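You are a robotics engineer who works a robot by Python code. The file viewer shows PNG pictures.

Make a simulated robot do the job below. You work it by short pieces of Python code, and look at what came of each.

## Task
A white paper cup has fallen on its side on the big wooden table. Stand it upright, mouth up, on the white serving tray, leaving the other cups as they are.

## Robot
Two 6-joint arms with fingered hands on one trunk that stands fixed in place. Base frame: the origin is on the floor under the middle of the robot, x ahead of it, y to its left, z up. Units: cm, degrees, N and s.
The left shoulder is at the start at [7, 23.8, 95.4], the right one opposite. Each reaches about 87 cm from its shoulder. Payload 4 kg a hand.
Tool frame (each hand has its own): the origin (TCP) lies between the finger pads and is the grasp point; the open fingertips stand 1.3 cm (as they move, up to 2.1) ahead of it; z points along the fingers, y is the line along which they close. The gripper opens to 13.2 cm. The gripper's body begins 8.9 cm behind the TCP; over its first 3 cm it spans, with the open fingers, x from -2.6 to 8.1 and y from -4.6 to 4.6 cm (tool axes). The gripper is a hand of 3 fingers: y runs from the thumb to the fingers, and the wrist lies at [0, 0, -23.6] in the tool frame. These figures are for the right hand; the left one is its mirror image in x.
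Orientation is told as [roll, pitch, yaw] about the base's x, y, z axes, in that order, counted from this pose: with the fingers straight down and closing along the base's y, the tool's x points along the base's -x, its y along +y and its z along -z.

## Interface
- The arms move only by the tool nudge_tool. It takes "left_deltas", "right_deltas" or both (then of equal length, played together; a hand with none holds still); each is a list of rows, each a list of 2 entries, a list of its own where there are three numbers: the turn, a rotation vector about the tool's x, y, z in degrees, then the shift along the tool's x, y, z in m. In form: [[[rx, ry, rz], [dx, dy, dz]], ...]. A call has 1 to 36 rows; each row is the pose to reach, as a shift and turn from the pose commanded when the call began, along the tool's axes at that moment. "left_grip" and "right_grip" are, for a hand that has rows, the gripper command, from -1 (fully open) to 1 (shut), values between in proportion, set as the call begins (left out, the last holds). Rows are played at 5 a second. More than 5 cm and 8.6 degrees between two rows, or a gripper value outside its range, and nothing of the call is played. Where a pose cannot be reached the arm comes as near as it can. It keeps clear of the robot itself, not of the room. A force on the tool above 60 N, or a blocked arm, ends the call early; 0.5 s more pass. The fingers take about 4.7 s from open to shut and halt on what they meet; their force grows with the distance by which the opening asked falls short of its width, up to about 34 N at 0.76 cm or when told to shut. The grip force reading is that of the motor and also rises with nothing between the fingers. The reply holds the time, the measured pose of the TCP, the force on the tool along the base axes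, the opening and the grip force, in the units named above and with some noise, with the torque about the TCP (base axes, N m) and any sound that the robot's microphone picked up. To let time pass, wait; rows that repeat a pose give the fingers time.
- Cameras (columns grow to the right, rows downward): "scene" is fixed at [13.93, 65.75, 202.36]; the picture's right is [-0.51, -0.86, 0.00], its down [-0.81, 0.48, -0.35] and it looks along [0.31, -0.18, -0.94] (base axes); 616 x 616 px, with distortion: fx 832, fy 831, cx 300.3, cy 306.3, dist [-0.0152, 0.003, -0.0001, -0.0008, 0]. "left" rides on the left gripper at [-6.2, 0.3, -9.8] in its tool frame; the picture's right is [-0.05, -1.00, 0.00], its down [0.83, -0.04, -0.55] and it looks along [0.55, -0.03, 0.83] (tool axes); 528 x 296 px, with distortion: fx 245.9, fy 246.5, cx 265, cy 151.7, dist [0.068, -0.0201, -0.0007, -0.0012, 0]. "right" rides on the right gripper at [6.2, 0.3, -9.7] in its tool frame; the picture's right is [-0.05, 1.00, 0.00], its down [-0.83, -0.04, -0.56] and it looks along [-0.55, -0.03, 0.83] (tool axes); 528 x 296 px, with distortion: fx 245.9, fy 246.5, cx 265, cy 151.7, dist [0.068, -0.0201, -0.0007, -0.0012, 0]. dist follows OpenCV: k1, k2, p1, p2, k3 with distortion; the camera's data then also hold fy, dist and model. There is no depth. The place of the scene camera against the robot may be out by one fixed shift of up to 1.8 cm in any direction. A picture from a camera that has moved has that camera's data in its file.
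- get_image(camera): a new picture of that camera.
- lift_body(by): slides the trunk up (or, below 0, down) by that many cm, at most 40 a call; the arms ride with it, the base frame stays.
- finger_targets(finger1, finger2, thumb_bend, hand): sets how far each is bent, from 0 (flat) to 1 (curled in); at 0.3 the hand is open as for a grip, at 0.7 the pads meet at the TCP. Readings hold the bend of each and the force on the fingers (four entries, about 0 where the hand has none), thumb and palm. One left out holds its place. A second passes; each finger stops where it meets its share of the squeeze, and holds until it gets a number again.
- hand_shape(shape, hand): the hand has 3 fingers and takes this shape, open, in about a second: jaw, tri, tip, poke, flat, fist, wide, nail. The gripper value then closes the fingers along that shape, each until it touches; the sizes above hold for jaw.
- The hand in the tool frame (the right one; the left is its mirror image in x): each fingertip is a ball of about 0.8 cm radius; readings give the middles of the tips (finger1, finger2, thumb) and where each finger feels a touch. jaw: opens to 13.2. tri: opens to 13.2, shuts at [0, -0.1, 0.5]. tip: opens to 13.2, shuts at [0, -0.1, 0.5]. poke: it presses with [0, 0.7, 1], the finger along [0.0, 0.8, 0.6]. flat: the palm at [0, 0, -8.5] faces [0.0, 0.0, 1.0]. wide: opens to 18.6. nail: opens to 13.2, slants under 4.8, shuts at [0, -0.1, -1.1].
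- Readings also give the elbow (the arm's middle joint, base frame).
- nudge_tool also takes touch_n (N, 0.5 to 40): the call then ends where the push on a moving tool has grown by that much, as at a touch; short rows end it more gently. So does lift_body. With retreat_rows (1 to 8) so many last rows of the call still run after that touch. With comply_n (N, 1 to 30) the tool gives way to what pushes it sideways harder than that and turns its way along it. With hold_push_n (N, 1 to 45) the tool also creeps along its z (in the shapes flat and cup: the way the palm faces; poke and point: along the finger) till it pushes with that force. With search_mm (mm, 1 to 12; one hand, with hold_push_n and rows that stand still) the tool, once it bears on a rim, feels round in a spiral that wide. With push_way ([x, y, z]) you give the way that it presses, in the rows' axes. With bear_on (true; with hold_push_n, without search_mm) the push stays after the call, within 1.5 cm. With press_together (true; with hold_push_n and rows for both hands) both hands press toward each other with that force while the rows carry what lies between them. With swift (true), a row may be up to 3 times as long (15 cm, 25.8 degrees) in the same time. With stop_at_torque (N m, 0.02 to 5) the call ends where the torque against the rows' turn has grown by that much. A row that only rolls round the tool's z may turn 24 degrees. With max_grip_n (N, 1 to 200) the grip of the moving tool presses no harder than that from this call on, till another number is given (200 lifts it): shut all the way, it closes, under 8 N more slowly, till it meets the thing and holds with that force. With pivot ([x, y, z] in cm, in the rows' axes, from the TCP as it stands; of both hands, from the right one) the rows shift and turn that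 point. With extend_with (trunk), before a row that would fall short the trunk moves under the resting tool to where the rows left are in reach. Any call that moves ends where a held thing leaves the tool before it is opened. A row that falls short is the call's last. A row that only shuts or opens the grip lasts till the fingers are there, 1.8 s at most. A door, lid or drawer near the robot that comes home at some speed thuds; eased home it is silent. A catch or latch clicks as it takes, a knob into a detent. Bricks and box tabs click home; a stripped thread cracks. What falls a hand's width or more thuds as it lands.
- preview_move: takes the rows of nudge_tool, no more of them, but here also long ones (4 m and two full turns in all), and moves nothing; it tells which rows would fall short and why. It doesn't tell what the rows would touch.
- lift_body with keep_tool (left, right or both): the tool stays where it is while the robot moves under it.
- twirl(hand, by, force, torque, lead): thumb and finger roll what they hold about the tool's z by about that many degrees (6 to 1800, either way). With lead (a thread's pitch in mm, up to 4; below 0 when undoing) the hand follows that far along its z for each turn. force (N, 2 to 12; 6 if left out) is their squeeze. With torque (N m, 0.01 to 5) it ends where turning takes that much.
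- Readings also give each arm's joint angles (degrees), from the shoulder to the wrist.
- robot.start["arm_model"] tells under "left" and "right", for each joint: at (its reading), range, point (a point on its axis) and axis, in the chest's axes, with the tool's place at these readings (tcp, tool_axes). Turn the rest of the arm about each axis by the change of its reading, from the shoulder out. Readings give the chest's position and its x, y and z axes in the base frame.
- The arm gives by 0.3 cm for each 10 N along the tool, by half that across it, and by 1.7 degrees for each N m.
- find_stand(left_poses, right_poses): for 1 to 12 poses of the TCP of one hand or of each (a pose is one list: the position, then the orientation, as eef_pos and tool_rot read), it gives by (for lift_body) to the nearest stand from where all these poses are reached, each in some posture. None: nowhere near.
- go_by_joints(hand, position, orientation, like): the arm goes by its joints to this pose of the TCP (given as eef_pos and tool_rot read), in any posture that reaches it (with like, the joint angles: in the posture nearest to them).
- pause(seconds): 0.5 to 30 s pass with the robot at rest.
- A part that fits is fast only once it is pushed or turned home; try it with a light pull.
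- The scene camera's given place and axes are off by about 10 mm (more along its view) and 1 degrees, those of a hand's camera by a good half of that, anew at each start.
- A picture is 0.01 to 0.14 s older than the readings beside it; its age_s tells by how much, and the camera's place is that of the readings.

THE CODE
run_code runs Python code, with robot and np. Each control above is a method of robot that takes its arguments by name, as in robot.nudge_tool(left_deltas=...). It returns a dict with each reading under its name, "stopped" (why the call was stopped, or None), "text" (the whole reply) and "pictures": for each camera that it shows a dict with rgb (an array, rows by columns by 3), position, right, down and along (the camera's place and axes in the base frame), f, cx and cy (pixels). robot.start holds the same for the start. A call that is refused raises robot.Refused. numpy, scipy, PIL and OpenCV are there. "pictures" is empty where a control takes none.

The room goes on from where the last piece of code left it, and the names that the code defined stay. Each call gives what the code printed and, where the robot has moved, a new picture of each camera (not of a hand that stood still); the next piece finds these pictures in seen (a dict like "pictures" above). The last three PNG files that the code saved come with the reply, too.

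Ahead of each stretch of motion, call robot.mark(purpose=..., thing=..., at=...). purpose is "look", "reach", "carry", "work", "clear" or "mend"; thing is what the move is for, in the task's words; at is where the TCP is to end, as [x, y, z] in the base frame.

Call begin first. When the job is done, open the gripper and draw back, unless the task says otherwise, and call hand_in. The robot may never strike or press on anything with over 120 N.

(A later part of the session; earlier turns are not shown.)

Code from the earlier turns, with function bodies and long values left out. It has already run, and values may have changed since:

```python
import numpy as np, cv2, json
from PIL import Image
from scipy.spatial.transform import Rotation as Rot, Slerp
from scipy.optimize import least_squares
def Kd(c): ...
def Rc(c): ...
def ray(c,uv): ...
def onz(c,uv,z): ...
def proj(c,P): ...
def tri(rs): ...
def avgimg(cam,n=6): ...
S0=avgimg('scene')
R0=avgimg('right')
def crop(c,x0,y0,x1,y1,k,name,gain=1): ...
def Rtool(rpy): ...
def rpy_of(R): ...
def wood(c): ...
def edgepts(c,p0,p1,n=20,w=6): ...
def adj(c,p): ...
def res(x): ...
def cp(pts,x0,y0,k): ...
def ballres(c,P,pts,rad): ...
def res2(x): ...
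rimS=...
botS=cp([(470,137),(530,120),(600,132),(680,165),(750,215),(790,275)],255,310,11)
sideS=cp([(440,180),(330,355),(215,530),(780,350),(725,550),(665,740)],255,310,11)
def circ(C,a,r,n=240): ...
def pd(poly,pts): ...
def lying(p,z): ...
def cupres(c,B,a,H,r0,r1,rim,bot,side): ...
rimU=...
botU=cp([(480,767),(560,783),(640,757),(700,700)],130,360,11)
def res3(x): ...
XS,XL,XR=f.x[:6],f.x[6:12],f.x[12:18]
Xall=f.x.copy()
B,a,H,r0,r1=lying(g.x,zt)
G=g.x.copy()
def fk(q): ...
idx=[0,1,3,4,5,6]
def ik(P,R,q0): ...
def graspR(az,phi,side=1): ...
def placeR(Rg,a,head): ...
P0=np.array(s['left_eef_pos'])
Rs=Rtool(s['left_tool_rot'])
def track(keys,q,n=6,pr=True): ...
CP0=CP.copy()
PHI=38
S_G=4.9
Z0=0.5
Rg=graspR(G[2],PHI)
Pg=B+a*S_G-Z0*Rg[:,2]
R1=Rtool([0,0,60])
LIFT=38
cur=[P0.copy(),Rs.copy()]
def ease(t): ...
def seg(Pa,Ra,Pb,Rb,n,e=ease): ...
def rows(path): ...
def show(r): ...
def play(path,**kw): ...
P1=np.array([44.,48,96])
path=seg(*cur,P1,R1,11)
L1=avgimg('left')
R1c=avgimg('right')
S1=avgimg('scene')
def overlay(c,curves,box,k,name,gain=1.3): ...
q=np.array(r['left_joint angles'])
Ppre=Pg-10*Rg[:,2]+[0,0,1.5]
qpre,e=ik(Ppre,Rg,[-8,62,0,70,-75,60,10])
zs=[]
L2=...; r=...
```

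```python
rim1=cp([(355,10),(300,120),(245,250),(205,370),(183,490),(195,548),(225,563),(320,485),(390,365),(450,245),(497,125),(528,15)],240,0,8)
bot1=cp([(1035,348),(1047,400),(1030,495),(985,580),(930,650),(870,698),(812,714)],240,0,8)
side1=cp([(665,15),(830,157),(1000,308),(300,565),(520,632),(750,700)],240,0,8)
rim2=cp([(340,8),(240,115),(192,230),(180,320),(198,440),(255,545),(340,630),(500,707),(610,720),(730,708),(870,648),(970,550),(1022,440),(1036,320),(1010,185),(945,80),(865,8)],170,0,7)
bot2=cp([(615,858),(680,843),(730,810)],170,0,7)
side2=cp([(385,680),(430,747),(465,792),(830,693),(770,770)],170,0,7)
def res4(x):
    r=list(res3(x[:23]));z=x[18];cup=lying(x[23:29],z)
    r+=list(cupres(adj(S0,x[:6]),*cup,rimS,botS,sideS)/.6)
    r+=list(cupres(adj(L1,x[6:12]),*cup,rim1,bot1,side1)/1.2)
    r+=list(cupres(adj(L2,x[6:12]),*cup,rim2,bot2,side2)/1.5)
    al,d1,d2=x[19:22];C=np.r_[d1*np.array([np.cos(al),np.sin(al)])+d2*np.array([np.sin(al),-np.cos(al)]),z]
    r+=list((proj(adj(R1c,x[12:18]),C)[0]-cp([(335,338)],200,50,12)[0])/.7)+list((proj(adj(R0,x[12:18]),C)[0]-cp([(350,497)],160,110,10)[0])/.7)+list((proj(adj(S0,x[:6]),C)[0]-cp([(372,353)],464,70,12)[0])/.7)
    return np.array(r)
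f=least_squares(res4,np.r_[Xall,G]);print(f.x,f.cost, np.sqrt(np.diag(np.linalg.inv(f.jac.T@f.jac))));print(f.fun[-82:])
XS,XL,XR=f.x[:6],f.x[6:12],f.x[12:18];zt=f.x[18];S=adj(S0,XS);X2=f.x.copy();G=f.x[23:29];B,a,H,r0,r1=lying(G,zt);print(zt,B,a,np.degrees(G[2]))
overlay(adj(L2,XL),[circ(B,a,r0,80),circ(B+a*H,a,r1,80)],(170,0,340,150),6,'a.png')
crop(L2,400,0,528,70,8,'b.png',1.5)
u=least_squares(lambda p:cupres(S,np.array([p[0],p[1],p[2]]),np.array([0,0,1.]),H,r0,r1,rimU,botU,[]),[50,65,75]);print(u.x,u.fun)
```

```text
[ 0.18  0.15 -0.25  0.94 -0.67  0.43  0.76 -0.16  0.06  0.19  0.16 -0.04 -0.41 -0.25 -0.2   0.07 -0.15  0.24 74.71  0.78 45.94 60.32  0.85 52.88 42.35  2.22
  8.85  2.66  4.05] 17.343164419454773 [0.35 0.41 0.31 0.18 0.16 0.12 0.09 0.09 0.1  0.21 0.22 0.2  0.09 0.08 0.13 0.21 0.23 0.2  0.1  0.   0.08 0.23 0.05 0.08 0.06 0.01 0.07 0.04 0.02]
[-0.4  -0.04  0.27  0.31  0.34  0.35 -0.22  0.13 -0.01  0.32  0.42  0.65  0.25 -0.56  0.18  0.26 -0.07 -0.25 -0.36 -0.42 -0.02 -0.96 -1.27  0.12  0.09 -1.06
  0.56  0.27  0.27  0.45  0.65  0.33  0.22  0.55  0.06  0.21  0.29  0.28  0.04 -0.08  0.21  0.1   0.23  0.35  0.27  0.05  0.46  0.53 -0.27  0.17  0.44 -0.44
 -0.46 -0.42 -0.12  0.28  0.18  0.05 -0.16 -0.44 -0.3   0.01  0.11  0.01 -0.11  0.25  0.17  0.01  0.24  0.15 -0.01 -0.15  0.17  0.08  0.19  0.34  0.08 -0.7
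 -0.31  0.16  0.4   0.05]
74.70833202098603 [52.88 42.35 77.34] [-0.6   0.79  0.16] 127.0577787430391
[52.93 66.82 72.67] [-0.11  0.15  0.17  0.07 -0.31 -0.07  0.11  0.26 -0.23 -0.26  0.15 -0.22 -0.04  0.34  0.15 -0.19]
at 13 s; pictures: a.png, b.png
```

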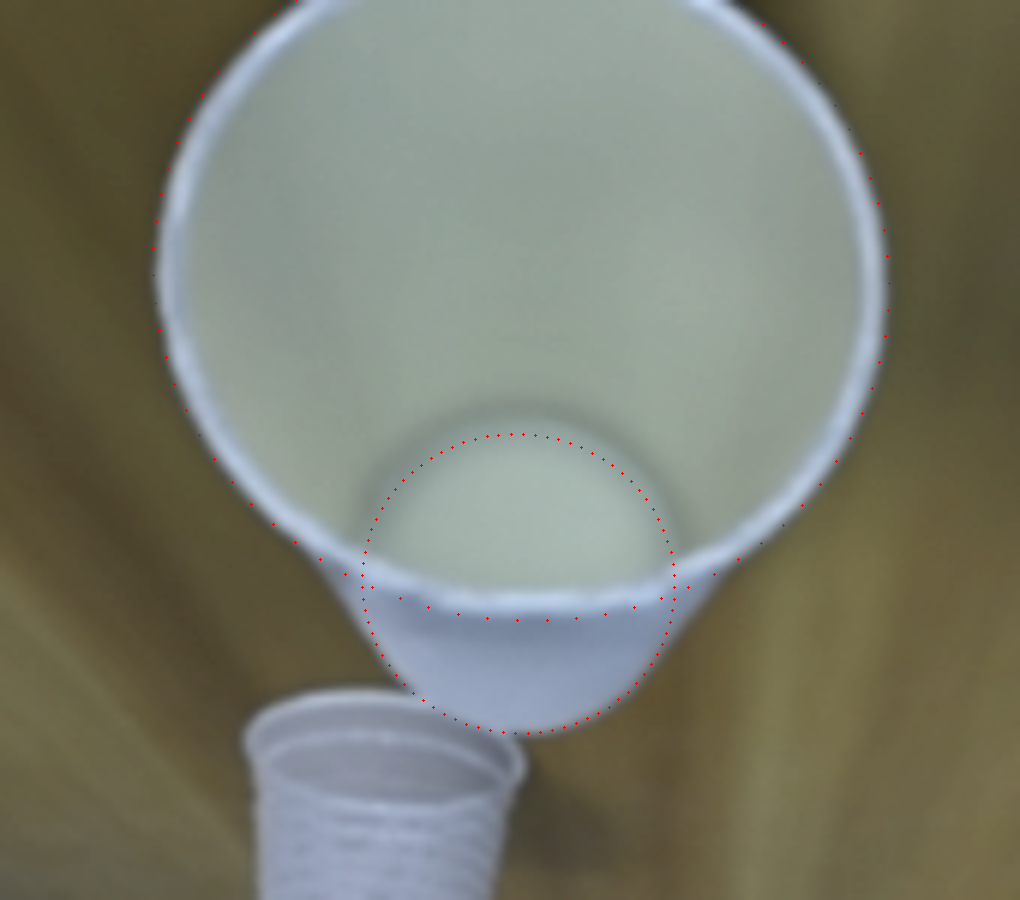

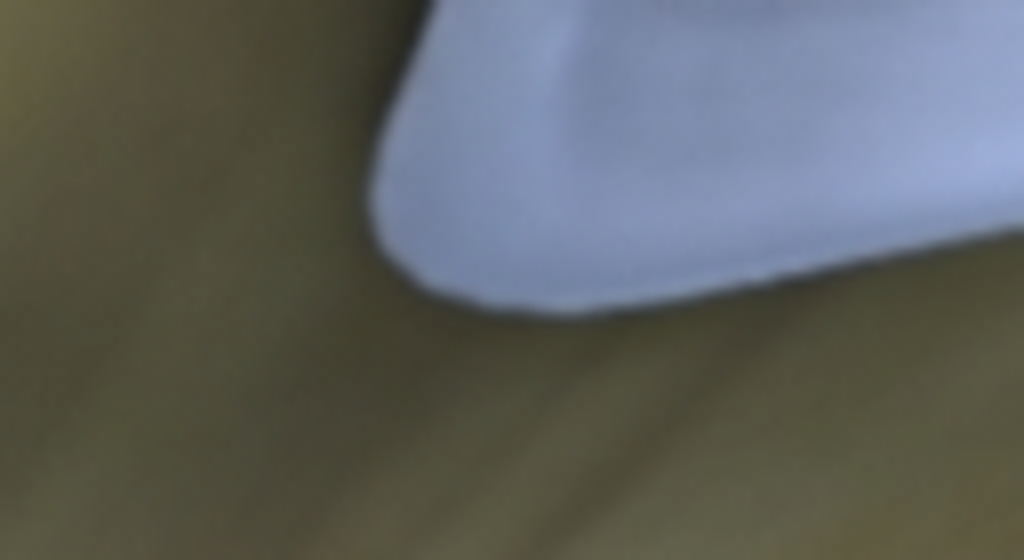

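```python
La=adj(L2,XL)
for z in (75.5,76,76.5,77):
    c0=onz(S,(217,341),z);c1=onz(S,(213,511),z);c2=onz(S,(93,341),z);uu=(c0-c1)/np.linalg.norm(c0-c1);vv=(c2-c0)/np.linalg.norm(c2-c0)
    print(z,[round(float((onz(La,q,z)-c0)@uu),2) for q in cp([(800,278),(1000,232)],400,0,8)],[round(float((onz(La,q,z)-c0)@vv),2) for q in cp([(428,15),(400,90)],400,0,8)])
Rg=graspR(G[2],PHI);Pg=B+a*S_G-Z0*Rg[:,2]+0.05*Rg[:,1];print(Pg)
path=seg(*cur,Pg,Rg,10)
pv=robot.preview_move(left_deltas=rows(path))['text'];print(pv)
if 'every row is in reach' in pv:
    robot.mark(purpose='reach',thing='fallen white paper cup',at=[float(x) for x in Pg])
    r=play(path,left_grip=-0.52)
    L3=avgimg('left',3)
    overlay(adj(L3,XL),[circ(B,a,r0,80),circ(B+a*H,a,r1,80)],(0,0,528,296),2,'a.png')
```

```text
75.5 [1.22, 1.14] [0.33, 0.36]
76 [0.72, 0.64] [0.16, 0.18]
76.5 [0.22, 0.14] [-0.01, 0.01]
77 [-0.29, -0.36] [-0.19, -0.16]
[49.74 46.43 78.49]
every row is in reach
left fingertips at the last pose, as now bent (base frame): [[44.2, 43.0, 77.3], [45.3, 41.5, 78.8], [55.2, 50.2, 78.1]]
{'stopped': None, 'clock': 15.5, 'left_eef_pos': [49.79, 46.36, 78.52], 'left_tool_rot': [0.1, 38.1, 127.3], 'left_contact_force': [-0.1, 1.2, 0.4], 'left_moment': [0.0, 0.0, -0.04], 'left_opening': 9.9, 'left_gripper_force': 0.1, 'left_shape': 'jaw', 'left_bend': [0.39, 0.39, 0.41], 'left_finger forces': [0.0, 0.1, 0.1, 0.0, 0.0, 0.0], 'left_fingertips': [[-1.21, 5.79, 0.57], [1.19, 5.8, 0.48], [0.02, -5.98, 0.5]], 'left_joint angles': [11.5, 39.0, 0.0, 51.3, -98.8, 67.6, -2.1], 'left_elbow': [15.21, 43.97, 109.47], 'chest position': [0.38, 0.24, 133.39]}
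at 15 s; pictures: scene, left, a.png
```

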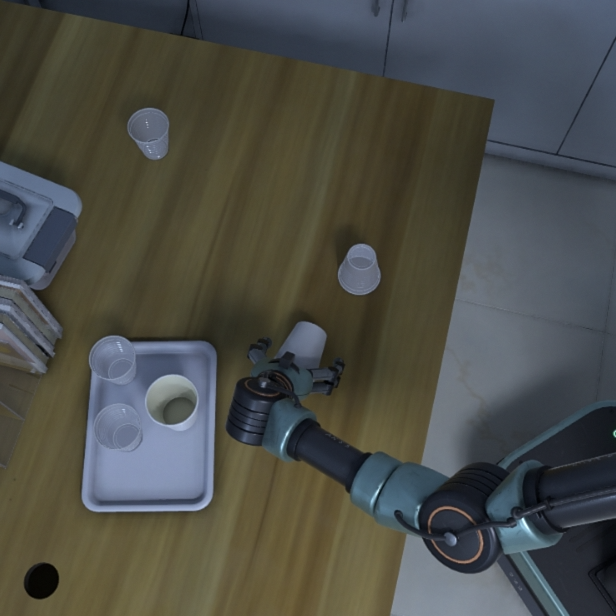

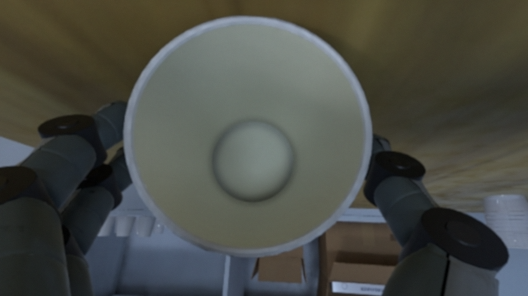

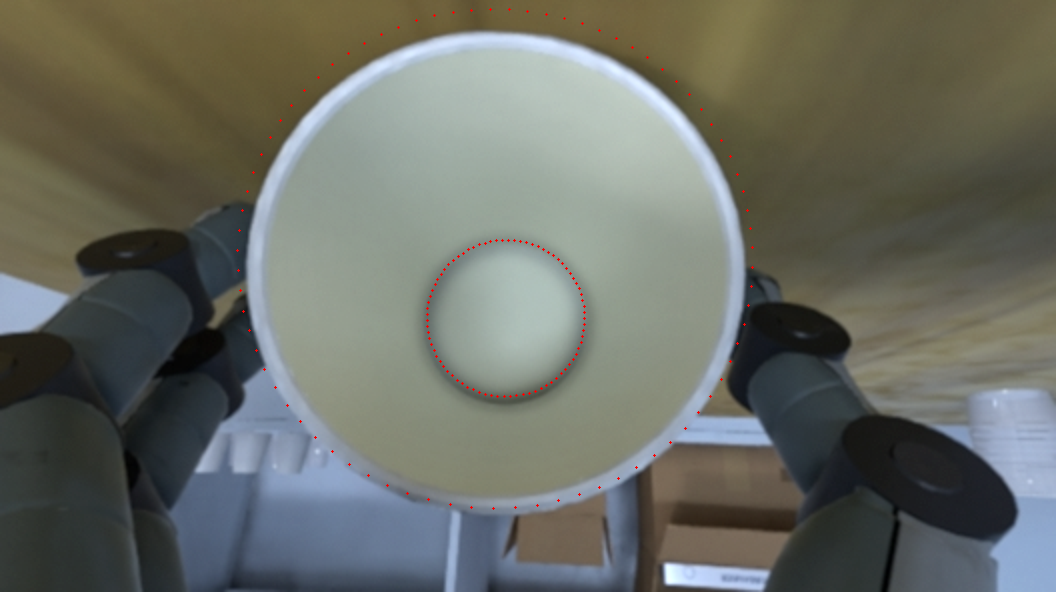

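```python
r=play([tuple(cur)],left_grip=1,max_grip_n=4)
print(r['text'])
```

```text
{'stopped': None, 'clock': 17.9, 'left_eef_pos': [49.8, 46.37, 78.53], 'left_tool_rot': [0.1, 38.1, 127.3], 'left_contact_force': [-0.6, 0.3, 0.2], 'left_mean force': [0.06, -0.07, -0.08], 'left_moment': [-0.01, 0.01, -0.01], 'left_opening': 6.11, 'left_gripper_force': 3.9, 'left_shape': 'jaw', 'left_bend': [0.53, 0.53, 0.5], 'left_finger forces': [1.7, 1.3, 0.0, 0.0, 3.0, 0.0], 'left_fingertips': [[-1.15, 3.71, 0.48], [1.17, 3.47, 0.54], [-0.07, -4.16, 0.35]], 'left_touch': [[-1.1, 3.04, 0.44], [1.05, 2.93, 0.56], [-0.13, -3.42, 0.29]], 'left_joint angles': [11.5, 39.0, 0.0, 51.3, -98.8, 67.6, -2.1], 'left_elbow': [15.21, 43.97, 109.47], 'chest position': [0.39, 0.24, 133.39]}
clock: 17.9
left_eef_pos: [49.8, 46.37, 78.53]
left_tool_rot: [0.1, 38.1, 127.3]
left_contact_force: [-0.6, 0.3, 0.2]
left_mean force: [0.06, -0.07, -0.08]
left_moment: [-0.01, 0.01, -0.01]
left_opening: 6.11
left_gripper_force: 3.9
left_shape: jaw
left_bend: [0.53, 0.53, 0.5]
left_finger forces: [1.7, 1.3, 0.0, 0.0, 3.0, 0.0]
left_fingertips: [[-1.15, 3.71, 0.48], [1.17, 3.47, 0.54], [-0.07, -4.16, 0.35]]
left_touch: [[-1.1, 3.04, 0.44], [1.05, 2.93, 0.56], [-0.13, -3.42, 0.29]]
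left_joint angles: [11.5, 39.0, 0.0, 51.3, -98.8, 67.6, -2.1]
left_elbow: [15.21, 43.97, 109.47]
right_eef_pos: [62.23, 0.81, 131.31]
right_tool_rot: [-0.1, 0.1, 0.1]
right_contact_force: [-0.7, 0.1, -0.1]
right_mean force: [0.0, -0.12, -0.18]
right_moment: [0.02, 0.01, -0.02]
right_opening: 13.19
right_gripper_force: 0.1
right_shape: jaw
right_bend: [0.3, 0.3, 0.3]
right_finger forces: [0.1, 0.0, 0.0, 0.0, 0.0, 0.0]
right_fingertips: [[1.2, 7.42, 0.53], [-1.2, 7.42, 0.54], [0.04, -7.48, 0.41]]
right_joint angles: [106.5, -22.6, 0.0, 9.4, 6.8, -114.5, -65.4]
right_elbow: [34.37, -11.61, 144.92]
left joints allow a turn about the tool's z of: [170.0, -170.0]
trunk travel left (down, up): [-77.9, 16.1]
chest position: [0.39, 0.24, 133.39]
chest axes: [[1.0, 0.0, -0.0028], [0.0, 1.0, -0.0017], [0.0028, 0.0017, 1.0]]
at 18 s; pictures: scene, left
```

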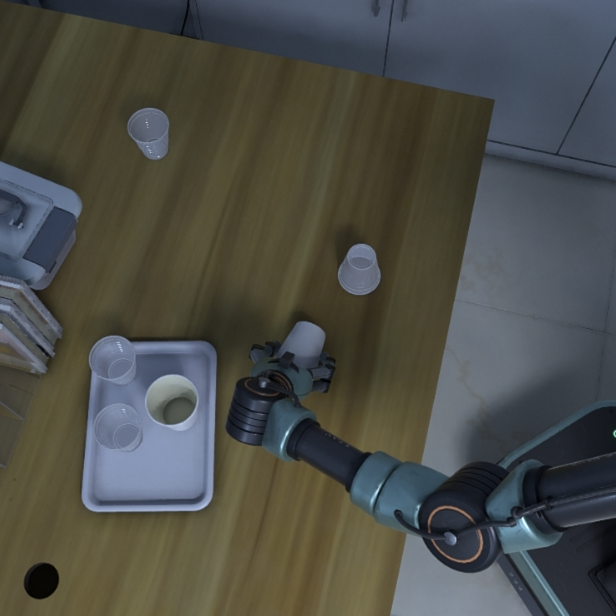

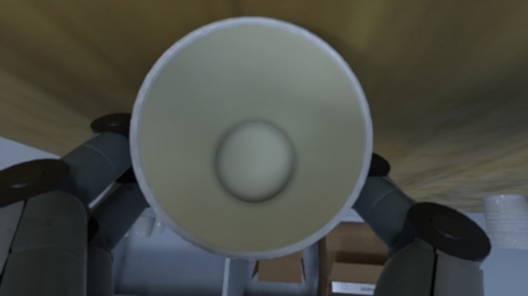

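```python
CP=np.array(r['chest position']);CA=np.array(r['chest axes']).T
L4=avgimg('left',4)
Pm=np.array(r['left_eef_pos']);Rm=Rtool(r['left_tool_rot'])
Bt=Rm.T@(B-Pm);at=Rm.T@a;Bt[1]=-0.15;print(Bt,at)
zr=76.7;zf=zt+.3
c0=onz(S,(217,341),zr);c1=onz(S,(213,511),zr);TU=(c0-c1)/np.linalg.norm(c0-c1);TV=np.array([-TU[1],TU[0],0]);TO=np.r_[c1[:2],zf]
uvf=lambda P:np.array([(P-TO)@TU,(P-TO)@TV])
paper=onz(S,cp([(461,440)],130,360,11)[0],zf+H);clearB=onz(S,(127.5,437.5),zf);clear2=onz(S,(122,372),zf);clear3=onz(S,(359.5,275),zt)
print(paper,uvf(paper),clearB,uvf(clearB),'floor edges',uvf(onz(S,(150,499.5),zf)),uvf(onz(S,(202.5,470),zf)))
obst=[(paper[:2],2.66,4.05,zf,zf+H),(clearB[:2],2.3,3.7,zf,zf+8.5),(clear2[:2],2.3,3.7,zf,zf+8.5),(clear3[:2],3.7,2.3,zt,zt+8.5)]
def body(op=0):
    pts=[np.c_[circ(Bt+at*h,at,r0+(r1-r0)*h/H,24),np.zeros(24)] for h in np.linspace(0,H,5)]
    hand=[]
    for x,sg in ((-1.2,1),(1.2,1),(0,-1)):
        for y,z,k in ((4.1,.5,1),(4.9,-1.9,.8),(5.1,-3.4,.6),(5.1,-5,.45),(4.3,-7.5,.25),(3.6,-9.5,0)): hand.append([x,sg*(y+op*k),z,1.05])
    hand+=[[-6.5,0,-10.5,2.2],[0,0,-12,4.6],[0,0,-17,4],[0,0,-23.6,6]]
    return np.vstack(pts),np.array(hand)
def clear(P,R,pts):
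    W=P+pts[:,:3]@R.T;o=[]
    for c,ra,rb,za,zb in obst:
        zz=np.clip(W[:,2],za,zb);d=np.maximum(np.linalg.norm(W[:,:2]-c,axis=1)-(ra+(rb-ra)*(zz-za)/(zb-za)),0)
        o.append((np.hypot(d,W[:,2]-zz)-pts[:,3]).min())
    return np.array([min(o),(W[:,2]-pts[:,3]).min()])
cupP,handP=body();_,handO=body(1.3)
for HD in (0,5,10,15):
  for uv in ((5.7,5.8),(5.7,6.6)):
    Rp=placeR(Rg,Rg@at,HD);Bp=TO+uv[0]*TU+uv[1]*TV;Pp=Bp-Rp@Bt
    print(HD,uv,Pp,clear(Pp,Rp,cupP),clear(Pp,Rp,handO),clear(Pp+[-1,0,4],Rp,handO),ik(Pp,Rp,[-10,55,0,55,-85,25,-130]),ik(Pp+[0,0,4.5],Rp,[-10,55,0,55,-85,25,-130])[0])
HD=9;Rp=placeR(Rg,Rg@at,HD);Bp=TO+5.7*TU+6.1*TV;Pp=Bp-Rp@Bt
qa,_=ik(Pg+[-.5,.5,6],Rg,r['left_joint angles']);qb,_=ik(Pp+[-.7,0,4.3],Rp,[-10,55,0,55,-85,25,-130])
for t in np.linspace(0,1,11):
    p,rr,pts=fk(qa+(qb-qa)*t);print(p,rpy_of(rr),rr@at,clear(p,rr,cupP),clear(p,rr,handP))
```

```text
[ 3.25 -0.15  4.06] [-0.68 -0.   -0.73]
[52.15 66.8  83.86] [15.24  5.7 ] [53.12 75.59 75.01] [11.71 13.8 ] floor edges [2.1 9.8] [6.45 1.95]
0 (5.7, 5.8) [43.54 71.81 80.2 ] [ 1.44 75.01] [ 3.8  77.95] [ 4.17 81.95] (array([   6.4 ,   51.62,    0.  ,   30.21,  -67.89,   42.69, -172.  ]), np.float64(0.2577255352476019)) [  -6.61   58.94    0.     46.39  -62.99   38.55 -161.2 ]
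0 (5.7, 6.6) [43.93 72.5  80.2 ] [ 1.53 75.01] [ 3.39 77.95] [ 3.77 81.95] (array([   9.15,   51.37,    0.  ,   27.63,  -70.08,   43.25, -172.  ]), np.float64(0.6036604760058811)) [  -2.33   57.87    0.     42.15  -65.13   41.02 -162.79]
5 (5.7, 5.8) [43.52 71.77 80.2 ] [ 1.5  75.01] [ 3.34 77.95] [ 3.71 81.95] (array([   1.07,   52.03,    0.  ,   37.15,  -67.71,   36.48, -164.12]), np.float64(7.458870827322947e-11)) [ -11.44   60.08    0.     52.41  -64.8    31.67 -151.91]
5 (5.7, 6.6) [43.92 72.47 80.2 ] [ 1.49 75.01] [ 2.94 77.95] [ 3.31 81.95] (array([   5.96,   51.26,    0.  ,   31.43,  -68.82,   38.88, -167.28]), np.float64(8.518114401150859e-12)) [  -7.74   59.02    0.     48.85  -66.41   34.   -153.38]
10 (5.7, 5.8) [43.51 71.74 80.2 ] [ 1.45 75.01] [ 2.88 77.95] [ 3.26 81.95] (array([  -3.74,   52.57,    0.  ,   44.13,  -71.39,   29.94, -153.  ]), np.float64(3.6547285983299994e-14)) [ -15.03   60.96    0.     57.4   -70.24   25.69 -140.21]
10 (5.7, 6.6) [43.91 72.43 80.2 ] [ 1.49 75.01] [ 2.49 77.95] [ 2.86 81.95] (array([   0.02,   51.87,    0.  ,   39.82,  -71.67,   31.97, -155.79]), np.float64(8.090850019427485e-12)) [ -11.7    59.91    0.     54.25  -71.1    27.9  -142.05]
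15 (5.7, 5.8) [43.51 71.7  80.2 ] [ 1.44 75.01] [ 2.43 77.95] [ 2.81 81.95] (array([  -7.01,   52.83,    0.  ,   49.5 ,  -79.06,   24.55, -139.46]), np.float64(1.7263078025040679e-12)) [ -17.57   61.54    0.     61.61  -80.72   21.04 -124.45]
15 (5.7, 6.6) [43.91 72.39 80.2 ] [ 1.53 75.01] [ 2.05 77.95] [ 2.42 81.95] (array([  -3.82,   52.19,    0.  ,   45.87,  -78.35,   26.3 , -142.66]), np.float64(1.1983052949254645e-13)) [ -14.51   60.5     0.     58.73  -80.29   23.05 -127.33]
[49.24 46.93 84.49] [  0.    38.   127.06] [-0.59  0.79  0.16] [10.47 80.66] [ 9.36 82.31]
[48.98 48.9  84.01] [-13.14  36.36 111.05] [-0.5   0.85  0.17] [ 8.54 80.17] [ 7.41 81.1 ]
[48.67 51.02 83.61] [-24.34  30.99  96.88] [-0.41  0.89  0.22] [ 6.62 79.58] [ 5.95 80.1 ]
[48.28 53.28 83.3 ] [-32.43  22.77  85.37] [-0.32  0.9   0.31] [ 4.57 78.94] [ 5.24 79.37]
[47.8  55.67 83.1 ] [-37.36  12.69  76.09] [-0.24  0.88  0.42] [ 2.38 78.35] [ 5.37 78.97]
[47.24 58.19 83.  ] [-39.43   1.56  68.14] [-0.17  0.82  0.55] [ 0.19 77.83] [ 5.05 78.93]
[46.58 60.81 83.03] [-38.77  -9.96  60.46] [-0.11  0.72  0.68] [ 0.  77.5] [ 3.33 78.86]
[45.83 63.52 83.18] [-35.14 -21.21  51.93] [-0.07  0.59  0.81] [ 0.   77.41] [ 2.32 79.11]
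[44.97 66.3  83.47] [-27.89 -31.35  41.23] [-0.04  0.42  0.91] [ 0.   77.66] [ 1.56 79.78]
[44.02 69.14 83.9 ] [-16.19 -39.14  27.08] [-0.02  0.22  0.98] [ 0.67 78.28] [ 1.77 80.84]
[42.96 72.01 84.5 ] [ -0.23 -42.96   9.33] [-0.  0.  1.] [ 2.78 79.31] [ 3.19 82.25]
at 18 s; pictures: none, as the robot has not moved
```

```python
from scipy.interpolate import CubicSpline
HD=10;Rp=placeR(Rg,Rg@at,HD);Bp=TO+5.7*TU+6.1*TV;Pp=Bp-Rp@Bt
Pover=Pp-0.6*TU+[0,0,3.0]
qa,_=ik(Pg+[-.5,.5,6],Rg,r['left_joint angles']);qb,_=ik(Pp+[-1,0,4.5],Rp,[-10,55,0,55,-85,25,-130])
def bez(C,t):
    C=np.array(C,float)
    while len(C)>1: C=C[:-1]*(1-t)+C[1:]*t
    return C[0]
ctrl=[Pg,Pg+[0,0,8],[47,47,87],[42,53,85],[40,61,85.5],Pover+[-2.5,-2,3],Pover]
N=36;path=[]
for t in np.linspace(0,1,N+1)[1:]:
    tp=.55*t+.45*ease(t);w=np.clip((t-.08)/.86,0,1);w=.55*w+.45*ease(w)
    path.append((bez(ctrl,tp),Rot.from_matrix(fk(qa+(qb-qa)*w)[1]).as_matrix()))
q=np.array(r['left_joint angles']);pp,pr=cur
for p,rr in path:
    q,e=ik(p,rr,q);print(p,q[idx].round(0),round(e,2),clear(p,rr,cupP),clear(p,rr,handP),round(np.linalg.norm(p-pp),1),round(np.degrees(Rot.from_matrix(pr.T@rr).magnitude()),1));pp,pr=p,rr
print(robot.preview_move(left_deltas=rows(path))['text'])
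```

```text
[49.73 46.43 79.25] [ 12.  39.  52. -99.  68.  -2.] 0.0 [10.1  75.42] [ 8.32 77.06] 0.8 0.0
[49.69 46.44 80.02] [ 11.  40.  54. -98.  68.   0.] 0.0 [10.25 76.19] [ 8.34 77.84] 0.8 0.0
[49.62 46.47 80.8 ] [  9.  41.  57. -98.  68.   1.] 0.0 [10.45 76.97] [ 8.41 78.6 ] 0.8 0.3
[49.5  46.52 81.55] [  7.  42.  60. -97.  67.   1.] 0.0 [10.72 77.73] [ 8.41 79.21] 0.8 2.6
[49.34 46.6  82.27] [  6.  44.  63. -96.  66.  -0.] 0.0 [11.   78.45] [ 8.45 79.76] 0.7 2.9
[49.13 46.72 82.93] [  3.  45.  65. -94.  65.  -2.] 0.0 [10.81 79.11] [ 8.51 80.25] 0.7 3.2
[48.86 46.9  83.53] [  1.  47.  68. -93.  63.  -4.] 0.0 [10.61 79.69] [ 8.61 80.66] 0.7 3.5
[48.54 47.14 84.05] [ -1.  48.  71. -92.  61.  -6.] 0.0 [10.37 80.16] [ 8.71 80.99] 0.7 3.8
[48.16 47.46 84.49] [ -3.  50.  73. -90.  59.  -9.] 0.0 [10.08 80.54] [ 8.84 81.25] 0.7 4.1
[47.73 47.87 84.86] [ -6.  52.  75. -89.  56. -13.] 0.0 [ 9.8  80.84] [ 8.97 81.43] 0.7 4.3
[47.25 48.36 85.15] [ -9.  54.  77. -87.  54. -17.] 0.0 [ 9.39 81.06] [ 9.11 81.55] 0.7 4.5
[46.74 48.96 85.37] [-11.  55.  78. -85.  51. -21.] 0.0 [ 8.97 81.16] [ 9.28 81.61] 0.8 4.7
[46.2  49.66 85.53] [-14.  57.  79. -83.  48. -26.] 0.0 [ 8.45 81.19] [ 9.46 81.64] 0.9 4.9
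[45.63 50.47 85.64] [-17.  60.  80. -80.  44. -32.] 0.0 [ 7.88 81.15] [ 9.68 81.64] 1.0 5.0
[45.06 51.38 85.7 ] [-20.  62.  81. -77.  41. -38.] 0.0 [ 7.3  81.07] [ 9.93 81.62] 1.1 5.1
[44.5  52.39 85.73] [-22.  64.  81. -74.  38. -44.] 0.0 [ 6.65 80.93] [10.23 81.61] 1.2 5.2
[43.96 53.49 85.73] [-25.  65.  81. -71.  35. -52.] 0.0 [ 6.04 80.76] [10.47 81.61] 1.2 5.3
[43.44 54.67 85.71] [-27.  67.  81. -67.  32. -59.] 0.0 [ 5.53 80.58] [ 9.94 81.63] 1.3 5.4
[42.96 55.93 85.68] [-30.  68.  80. -63.  30. -67.] 0.0 [ 5.03 80.4 ] [ 9.28 81.62] 1.3 5.4
[42.54 57.23 85.64] [-31.  70.  79. -59.  28. -75.] 0.0 [ 4.68 80.23] [ 8.53 81.51] 1.4 5.4
[42.17 58.58 85.6 ] [-33.  70.  78. -55.  26. -84.] 0.0 [ 4.49 80.05] [ 7.88 81.44] 1.4 5.4
[41.87 59.95 85.55] [-33.  71.  77. -53.  25. -92.] 0.0 [ 4.3  79.89] [ 7.36 81.4 ] 1.4 5.4
[41.63 61.32 85.5 ] [-34.  71.  76. -51.  24. -99.] 0.0 [ 4.   79.76] [ 6.98 81.4 ] 1.4 5.3
[41.46 62.67 85.44] [ -33.   71.   74.  -50.   24. -106.] 0.0 [ 3.83 79.65] [ 6.52 81.43] 1.4 5.2
[41.36 63.98 85.37] [ -32.   70.   72.  -50.   23. -111.] 0.0 [ 3.46 79.56] [ 6.   81.49] 1.3 5.1
[41.32 65.24 85.29] [ -31.   69.   70.  -50.   23. -117.] 0.0 [ 3.19 79.48] [ 5.52 81.55] 1.3 4.9
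[41.35 66.42 85.18] [ -30.   68.   69.  -52.   24. -121.] 0.0 [ 3.04 79.39] [ 5.09 81.62] 1.2 4.8
[41.43 67.52 85.06] [ -28.   67.   67.  -54.   24. -125.] 0.0 [ 2.99 79.32] [ 4.7  81.69] 1.1 4.6
[41.56 68.51 84.91] [ -26.   66.   65.  -56.   24. -129.] 0.0 [ 2.91 79.23] [ 4.36 81.73] 1.0 4.3
[41.73 69.4  84.73] [ -24.   65.   63.  -59.   24. -133.] 0.0 [ 2.89 79.14] [ 4.08 81.76] 0.9 4.1
[41.94 70.16 84.52] [ -21.   64.   61.  -61.   25. -136.] 0.0 [ 2.91 79.03] [ 3.84 81.75] 0.8 3.8
[42.16 70.81 84.28] [ -19.   62.   59.  -63.   25. -139.] 0.0 [ 2.98 78.9 ] [ 3.66 81.71] 0.7 3.5
[42.41 71.34 84.03] [ -17.   61.   58.  -66.   25. -141.] 0.0 [ 3.03 78.75] [ 3.53 81.64] 0.6 3.1
[42.66 71.76 83.76] [ -15.   60.   56.  -68.   25. -144.] 0.0 [ 2.9  78.57] [ 3.46 81.51] 0.6 2.3
[42.91 72.07 83.48] [ -13.   59.   54.  -69.   27. -145.] 0.0 [ 2.71 78.29] [ 3.3  81.23] 0.5 0.0
[43.14 72.3  83.2 ] [ -11.   58.   52.  -69.   28. -146.] 0.0 [ 2.52 78.01] [ 3.15 80.95] 0.4 0.0
every row is in reach
left fingertips at the last pose, as now bent (base frame): [[43.7, 76.2, 83.6], [42.0, 75.6, 82.0], [44.2, 68.2, 82.9]]
at 18 s; pictures: scene
```

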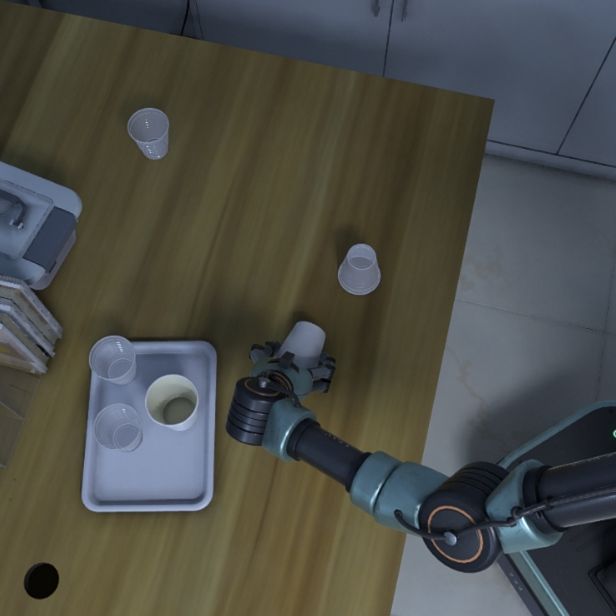

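```python
robot.mark(purpose='carry',thing='white paper cup to the white serving tray',at=[float(x) for x in Pp])
r=play(path)
L5=avgimg('left',4);S5=avgimg('scene',4)
Pm=np.array(r['left_eef_pos']);Rm=Rtool(r['left_tool_rot']);ez=np.array([0,0,1.])
def line(p,q,n=60): return np.linspace(p,q,n)
rimo=TO+[0,0,zr-zf]
curves=[circ(Pm+Rm@(Bt+at*H),Rm@at,r1,80),circ(paper,ez,r1,60),circ(clearB,ez,2.3,40),line(rimo,rimo+27*TU),line(rimo,rimo+20*TV)]
overlay(adj(L5,XL),curves,(0,0,528,296),2,'a.png')
overlay(adj(S5,XS),curves,(60,320,280,540),5,'b.png')
```

```text
{'stopped': None, 'clock': 26.0, 'left_eef_pos': [42.97, 72.31, 83.16], 'left_tool_rot': [-0.1, -42.8, 10.2], 'left_contact_force': [-0.5, -0.6, 0.5], 'left_moment': [-0.02, 0.02, 0.01], 'left_opening': 5.44, 'left_gripper_force': 4.3, 'left_shape': 'jaw', 'left_bend': [0.55, 0.56, 0.52], 'left_finger forces': [1.4, 1.6, 0.0, 0.1, 3.3, 0.0], 'left_fingertips': [[-1.2, 3.31, 0.52], [1.15, 3.16, 0.42], [-0.11, -3.92, 0.4]], 'left_touch': [[-1.06, 2.65, 0.37], [1.01, 2.47, 0.56], [0.05, -3.2, 0.4]], 'left_joint angles': [-12.1, 58.6, 0.0, 53.1, -69.1, 27.2, -145.4], 'left_elbow': [6.38, 51.04, 116.42], 'chest position': [0.34, 0.29, 133.42]}
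at 26 s; pictures: scene, left, a.png, b.png
```

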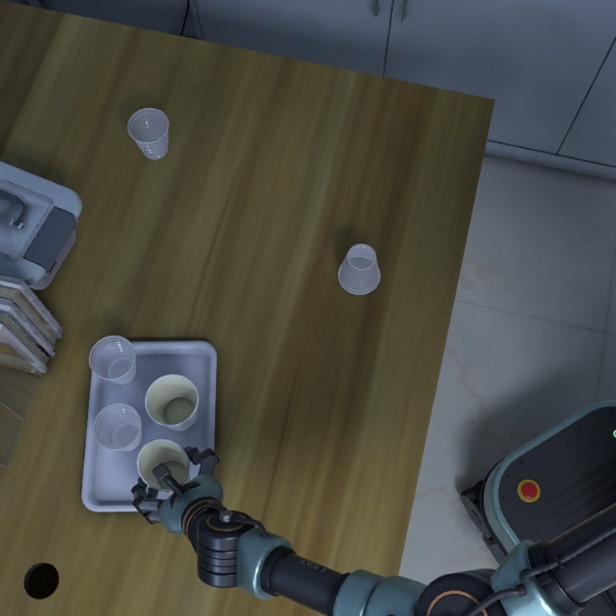

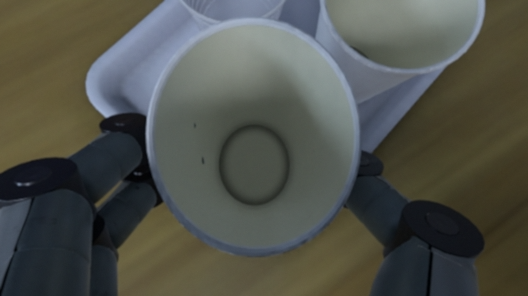

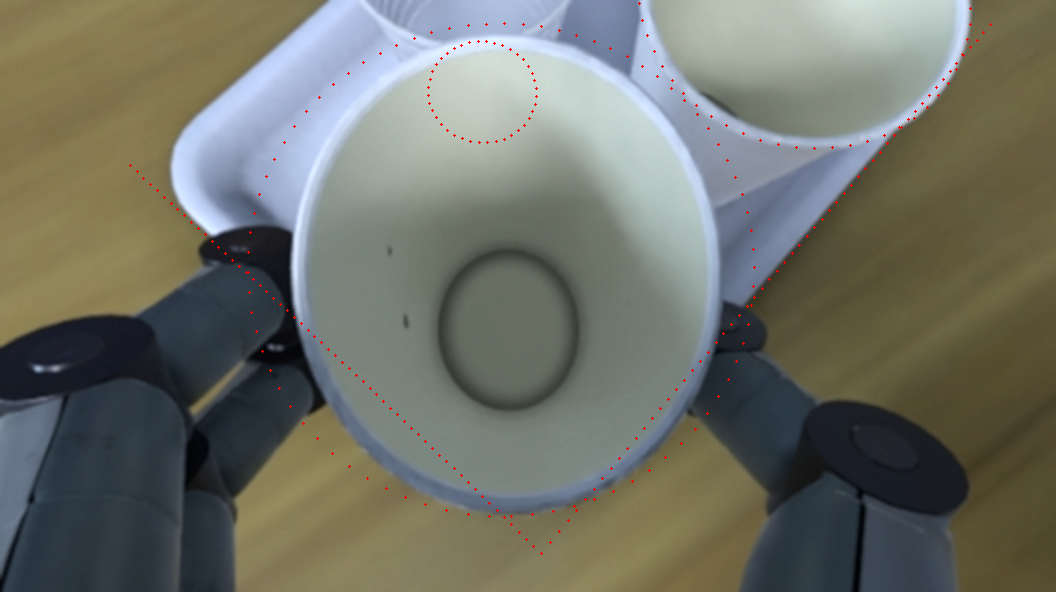

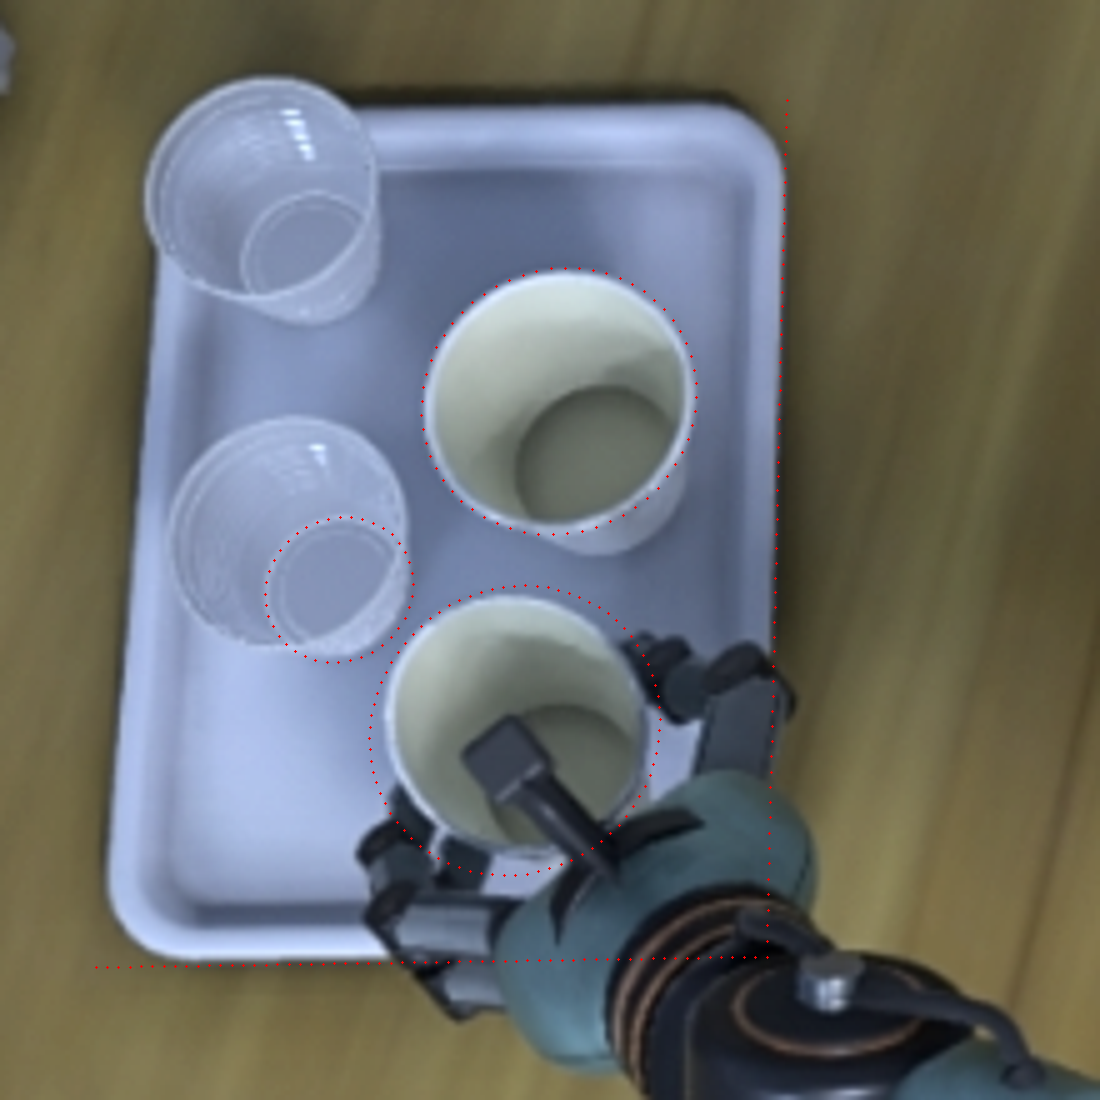

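```python
dn=np.array([.83,0,-.55])
Bt2=Bt+0.24*dn-0.2*at;at2=at-0.022*dn;at2/=np.linalg.norm(at2)
Rp=placeR(cur[1],cur[1]@at2,HD);Pp=Bp-Rp@Bt2+[.1,0,0];print(Pp,rpy_of(Rp))
path=seg(*cur,Pp+[0,0,.8],Rp,5,lambda t:t)+[(Pp+[0,0,z],Rp) for z in np.arange(.65,-.61,-.125)]
robot.mark(purpose='carry',thing='white paper cup onto the white serving tray',at=[float(x) for x in Pp])
r=play(path,touch_n=1.5)
```

```text
[43.88 72.02 80.43] [ -0.23 -44.2   10.33]
clock: 29.7
left_eef_pos: [43.9, 72.06, 80.23]
left_tool_rot: [-0.2, -44.2, 10.2]
left_contact_force: [0.2, 0.3, -0.4]
left_moment: [-0.02, 0.0, 0.0]
left_opening: 5.25
left_gripper_force: 4.0
left_shape: jaw
left_bend: [0.56, 0.56, 0.52]
left_finger forces: [1.6, 1.7, 0.0, 0.1, 3.0, 0.1]
left_fingertips: [[-1.18, 3.22, 0.56], [1.22, 3.08, 0.44], [-0.11, -3.92, 0.4]]
left_touch: [[-1.09, 2.52, 0.37], [1.02, 2.44, 0.48], [0.0, -3.16, 0.1]]
left_joint angles: [-3.0, 52.3, 0.0, 42.8, -68.2, 29.8, -156.8]
left_elbow: [9.23, 49.03, 113.74]
right_eef_pos: [62.19, 0.81, 131.31]
right_tool_rot: [-0.1, 0.2, 0.1]
right_contact_force: [0.7, -0.5, 0.1]
right_moment: [-0.05, -0.03, 0.0]
right_opening: 13.19
right_gripper_force: 0.0
right_shape: jaw
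right_bend: [0.3, 0.3, 0.3]
right_finger forces: [0.0, 0.0, 0.0, 0.1, 0.0, 0.0]
right_fingertips: [[1.2, 7.42, 0.53], [-1.2, 7.42, 0.54], [0.04, -7.48, 0.41]]
right_joint angles: [106.7, -22.5, 0.0, 8.9, 6.9, -114.2, -65.5]
right_elbow: [34.29, -11.65, 144.75]
left joints allow a turn about the tool's z of: [10.0, -330.0]
trunk travel left (down, up): [-78.0, 16.0]
chest position: [0.33, 0.29, 133.42]
chest axes: [[1.0, 0.0, -0.0024], [0.0, 1.0, -0.002], [0.0024, 0.002, 1.0]]
stopped in row 16 (left hand): the force on the tool changed by as much as was asked; the commanded pose now lies on the row's line, as far along as the tool got
at 30 s; pictures: scene, left
```

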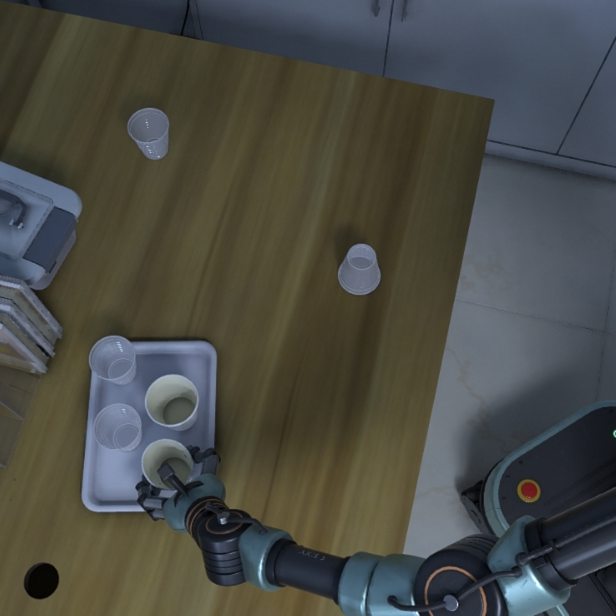

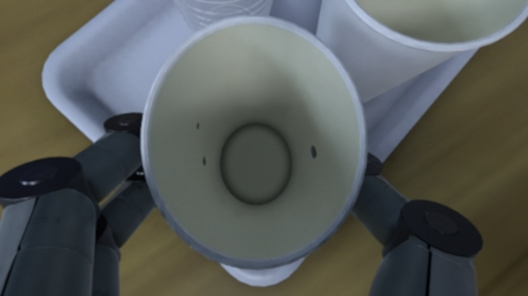

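```python
Pend=np.array([42.,61,94]);Rend=Rtool([0,-28,35])
robot.mark(purpose='clear',thing='white paper cup on the tray',at=[float(x) for x in Pend])
r=play([tuple(cur)],left_grip=-0.55)
obst.append((Bp[:2],2.66,4.05,zf,zf+H))
_,handO=body(1.7)
def retreat(Pend,Rend,N=16):
    Pa,Ra=cur;sl=Slerp([0,1],Rot.from_matrix([Ra,Rend]));out=[]
    for t in np.linspace(0,1,N+1)[1:]:
        tp=.4*t+.6*ease(t);out.append((bez([Pa,Pa+[-1.5,-.2,6],Pa+[-1,0,12],Pend],tp),sl(min(1,ease(np.clip((t-.15)/.85,0,1)))).as_matrix()))
    return out
for Pe,Re in ((Pend,Rend),(np.array([46.,58,94]),Rtool([0,-22,50]))):
    path=retreat(Pe,Re);q=np.array(r['left_joint angles'])
    for p,rr in path:
        q,e=ik(p,rr,q);print(p,q[idx].round(0),round(e,2),clear(p,rr,handO))
    print()
```

```text
{'stopped': None, 'clock': 31.3, 'left_eef_pos': [43.89, 72.06, 80.21], 'left_tool_rot': [-0.2, -44.2, 10.2], 'left_contact_force': [-0.7, -0.4, 0.0], 'left_mean force': [0.25, 0.13, 0.14], 'left_moment': [0.0, 0.04, 0.03], 'left_opening': 10.18, 'left_gripper_force': 0.0, 'left_shape': 'jaw', 'left_bend': [0.39, 0.39, 0.39], 'left_finger forces': [0.0, 0.0, 0.1, 0.0, 0.1, 0.0], 'left_fingertips': [[-1.19, 5.93, 0.47], [1.23, 5.83, 0.61], [0.03, -6.09, 0.39]], 'left_joint angles': [-3.0, 52.3, 0.0, 42.8, -68.2, 29.8, -156.8], 'left_elbow': [9.23, 49.03, 113.74], 'chest position': [0.34, 0.29, 133.42]}
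[43.76 72.04 80.8 ] [  -4.   53.   44.  -69.   30. -155.] 0.0 [ 1.05 78.54]
[43.59 72.02 81.59] [  -7.   55.   47.  -68.   29. -153.] 0.0 [ 0.92 79.33]
[43.41 71.98 82.57] [ -10.   57.   51.  -68.   27. -149.] 0.0 [ 0.78 80.31]
[43.23 71.9  83.69] [ -14.   59.   55.  -69.   25. -143.] 0.0 [ 0.64 81.42]
[43.07 71.77 84.91] [ -18.   62.   60.  -72.   23. -134.] 0.0 [ 0.8  82.63]
[42.93 71.54 86.18] [ -23.   66.   65.  -77.   21. -122.] 0.0 [ 1.17 83.9 ]
[42.82 71.16 87.46] [ -28.   71.   70.  -84.   18. -107.] 0.0 [ 1.89 85.18]
[42.72 70.6  88.7 ] [-34.  77.  75. -91.  16. -90.] 0.0 [ 2.85 86.42]
[42.64 69.83 89.86] [-48.  90.  79. -98.   8. -65.] 0.17 [ 3.87 87.6 ]
[42.57 68.83 90.9 ] [ -44.   90.   81. -108.   14.  -54.] 1.04 [ 4.86 88.66]
[42.48 67.62 91.79] [ -41.   90.   84. -113.   22.  -46.] 1.67 [ 5.78 89.59]
[42.39 66.25 92.53] [ -38.   90.   87. -118.   29.  -40.] 2.06 [ 6.61 90.36]
[42.29 64.78 93.1 ] [ -36.   90.   91. -121.   35.  -34.] 2.25 [ 7.37 90.98]
[42.18 63.33 93.53] [ -35.   90.   94. -123.   40.  -30.] 2.31 [ 8.11 91.44]
[42.08 62.02 93.82] [ -34.   90.   97. -125.   43.  -26.] 2.31 [ 8.8  91.75]
[42. 61. 94.] [ -34.   90.   99. -127.   45.  -23.] 2.33 [ 9.33 91.95]

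[43.76 72.04 80.8 ] [  -4.   53.   44.  -69.   30. -155.] 0.0 [ 1.05 78.54]
[43.59 72.02 81.59] [  -7.   55.   47.  -68.   29. -153.] 0.0 [ 0.92 79.33]
[43.42 71.97 82.57] [ -10.   57.   51.  -68.   27. -149.] 0.0 [ 0.78 80.3 ]
[43.26 71.88 83.69] [ -14.   59.   56.  -71.   25. -141.] 0.0 [ 0.66 81.41]
[43.14 71.72 84.91] [ -18.   62.   61.  -76.   23. -129.] 0.0 [ 0.85 82.6 ]
[43.09 71.42 86.18] [ -22.   66.   66.  -85.   21. -112.] 0.0 [ 1.02 83.85]
[43.11 70.94 87.46] [-26.  71.  71. -96.  21. -92.] 0.0 [ 1.68 85.11]
[43.22 70.23 88.7 ] [ -30.   76.   76. -106.   22.  -72.] 0.0 [ 2.63 86.35]
[43.43 69.24 89.86] [ -33.   81.   81. -113.   24.  -55.] 0.0 [ 3.69 87.52]
[43.72 67.97 90.9 ] [ -35.   85.   84. -117.   28.  -43.] 0.0 [ 4.74 88.6 ]
[44.08 66.43 91.79] [ -31.   84.   88. -120.   37.  -37.] 0.0 [ 5.7  89.55]
[44.49 64.67 92.53] [ -23.   79.   90. -124.   48.  -35.] 0.0 [ 6.61 90.36]
[44.92 62.8  93.1 ] [ -16.   74.   93. -128.   58.  -34.] 0.0 [ 7.61 91.01]
[45.34 60.96 93.53] [ -11.   69.   95. -132.   67.  -32.] 0.0 [ 8.72 91.5 ]
[45.71 59.3  93.82] [  -7.   65.   96. -135.   73.  -31.] 0.0 [ 9.67 91.84]
[46. 58. 94.] [  -5.   62.   98. -137.   76.  -31.] 0.0 [10.37 92.04]
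at 31 s; pictures: scene, left
```

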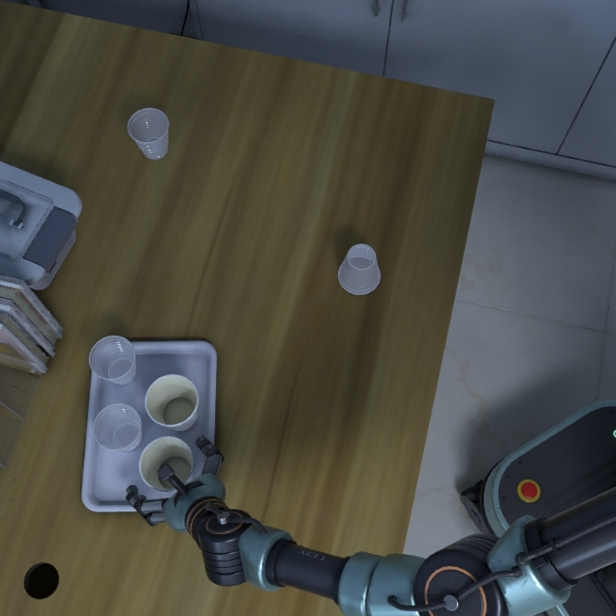

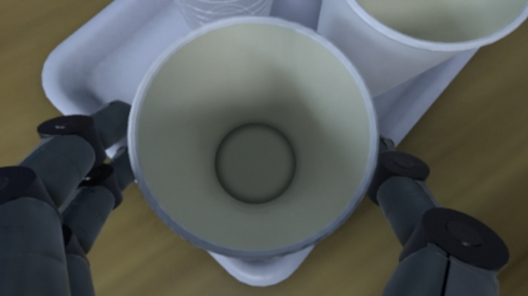

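```python
robot.mark(purpose='clear',thing='white paper cup on the tray',at=[43.9,72.1,94.2])
r=robot.lift_body(by=14);show(r)
L6=avgimg('left',4);S6=avgimg('scene',4)
curves=[circ(Bp+[0,0,H],ez,r1,60),circ(paper,ez,r1,60)]
overlay(adj(L6,XL),curves,(0,0,528,296),2,'a.png')
im=np.hstack([S0['rgb'][320:540,60:280],S6['rgb'][320:540,60:280]])
Image.fromarray(im).resize((1760,880),Image.BICUBIC).save('b.png')
Image.fromarray(np.clip(np.abs(S6['rgb'].astype(int)-S0['rgb'])*4,0,255).astype(np.uint8)).save('c.png')
```

```text
{'stopped': None, 'clock': 33.5, 'left_eef_pos': [43.92, 72.1, 94.08], 'left_tool_rot': [-0.2, -44.2, 10.2], 'left_contact_force': [-0.4, 1.3, -0.7], 'left_moment': [0.03, -0.01, 0.01], 'left_opening': 10.19, 'left_gripper_force': 0.0, 'left_shape': 'jaw', 'left_bend': [0.39, 0.39, 0.39], 'left_finger forces': [0.0, 0.0, 0.0, 0.0, 0.1, 0.1], 'left_fingertips': [[-1.19, 5.93, 0.47], [1.23, 5.83, 0.61], [0.03, -6.09, 0.39]], 'left_joint angles': [-2.8, 52.2, 0.0, 42.6, -68.1, 29.9, -157.1], 'left_elbow': [8.69, 49.07, 127.63], 'chest position': [0.37, 0.26, 147.41]}
at 33 s; pictures: scene, right, left, a.png, b.png, c.png
```

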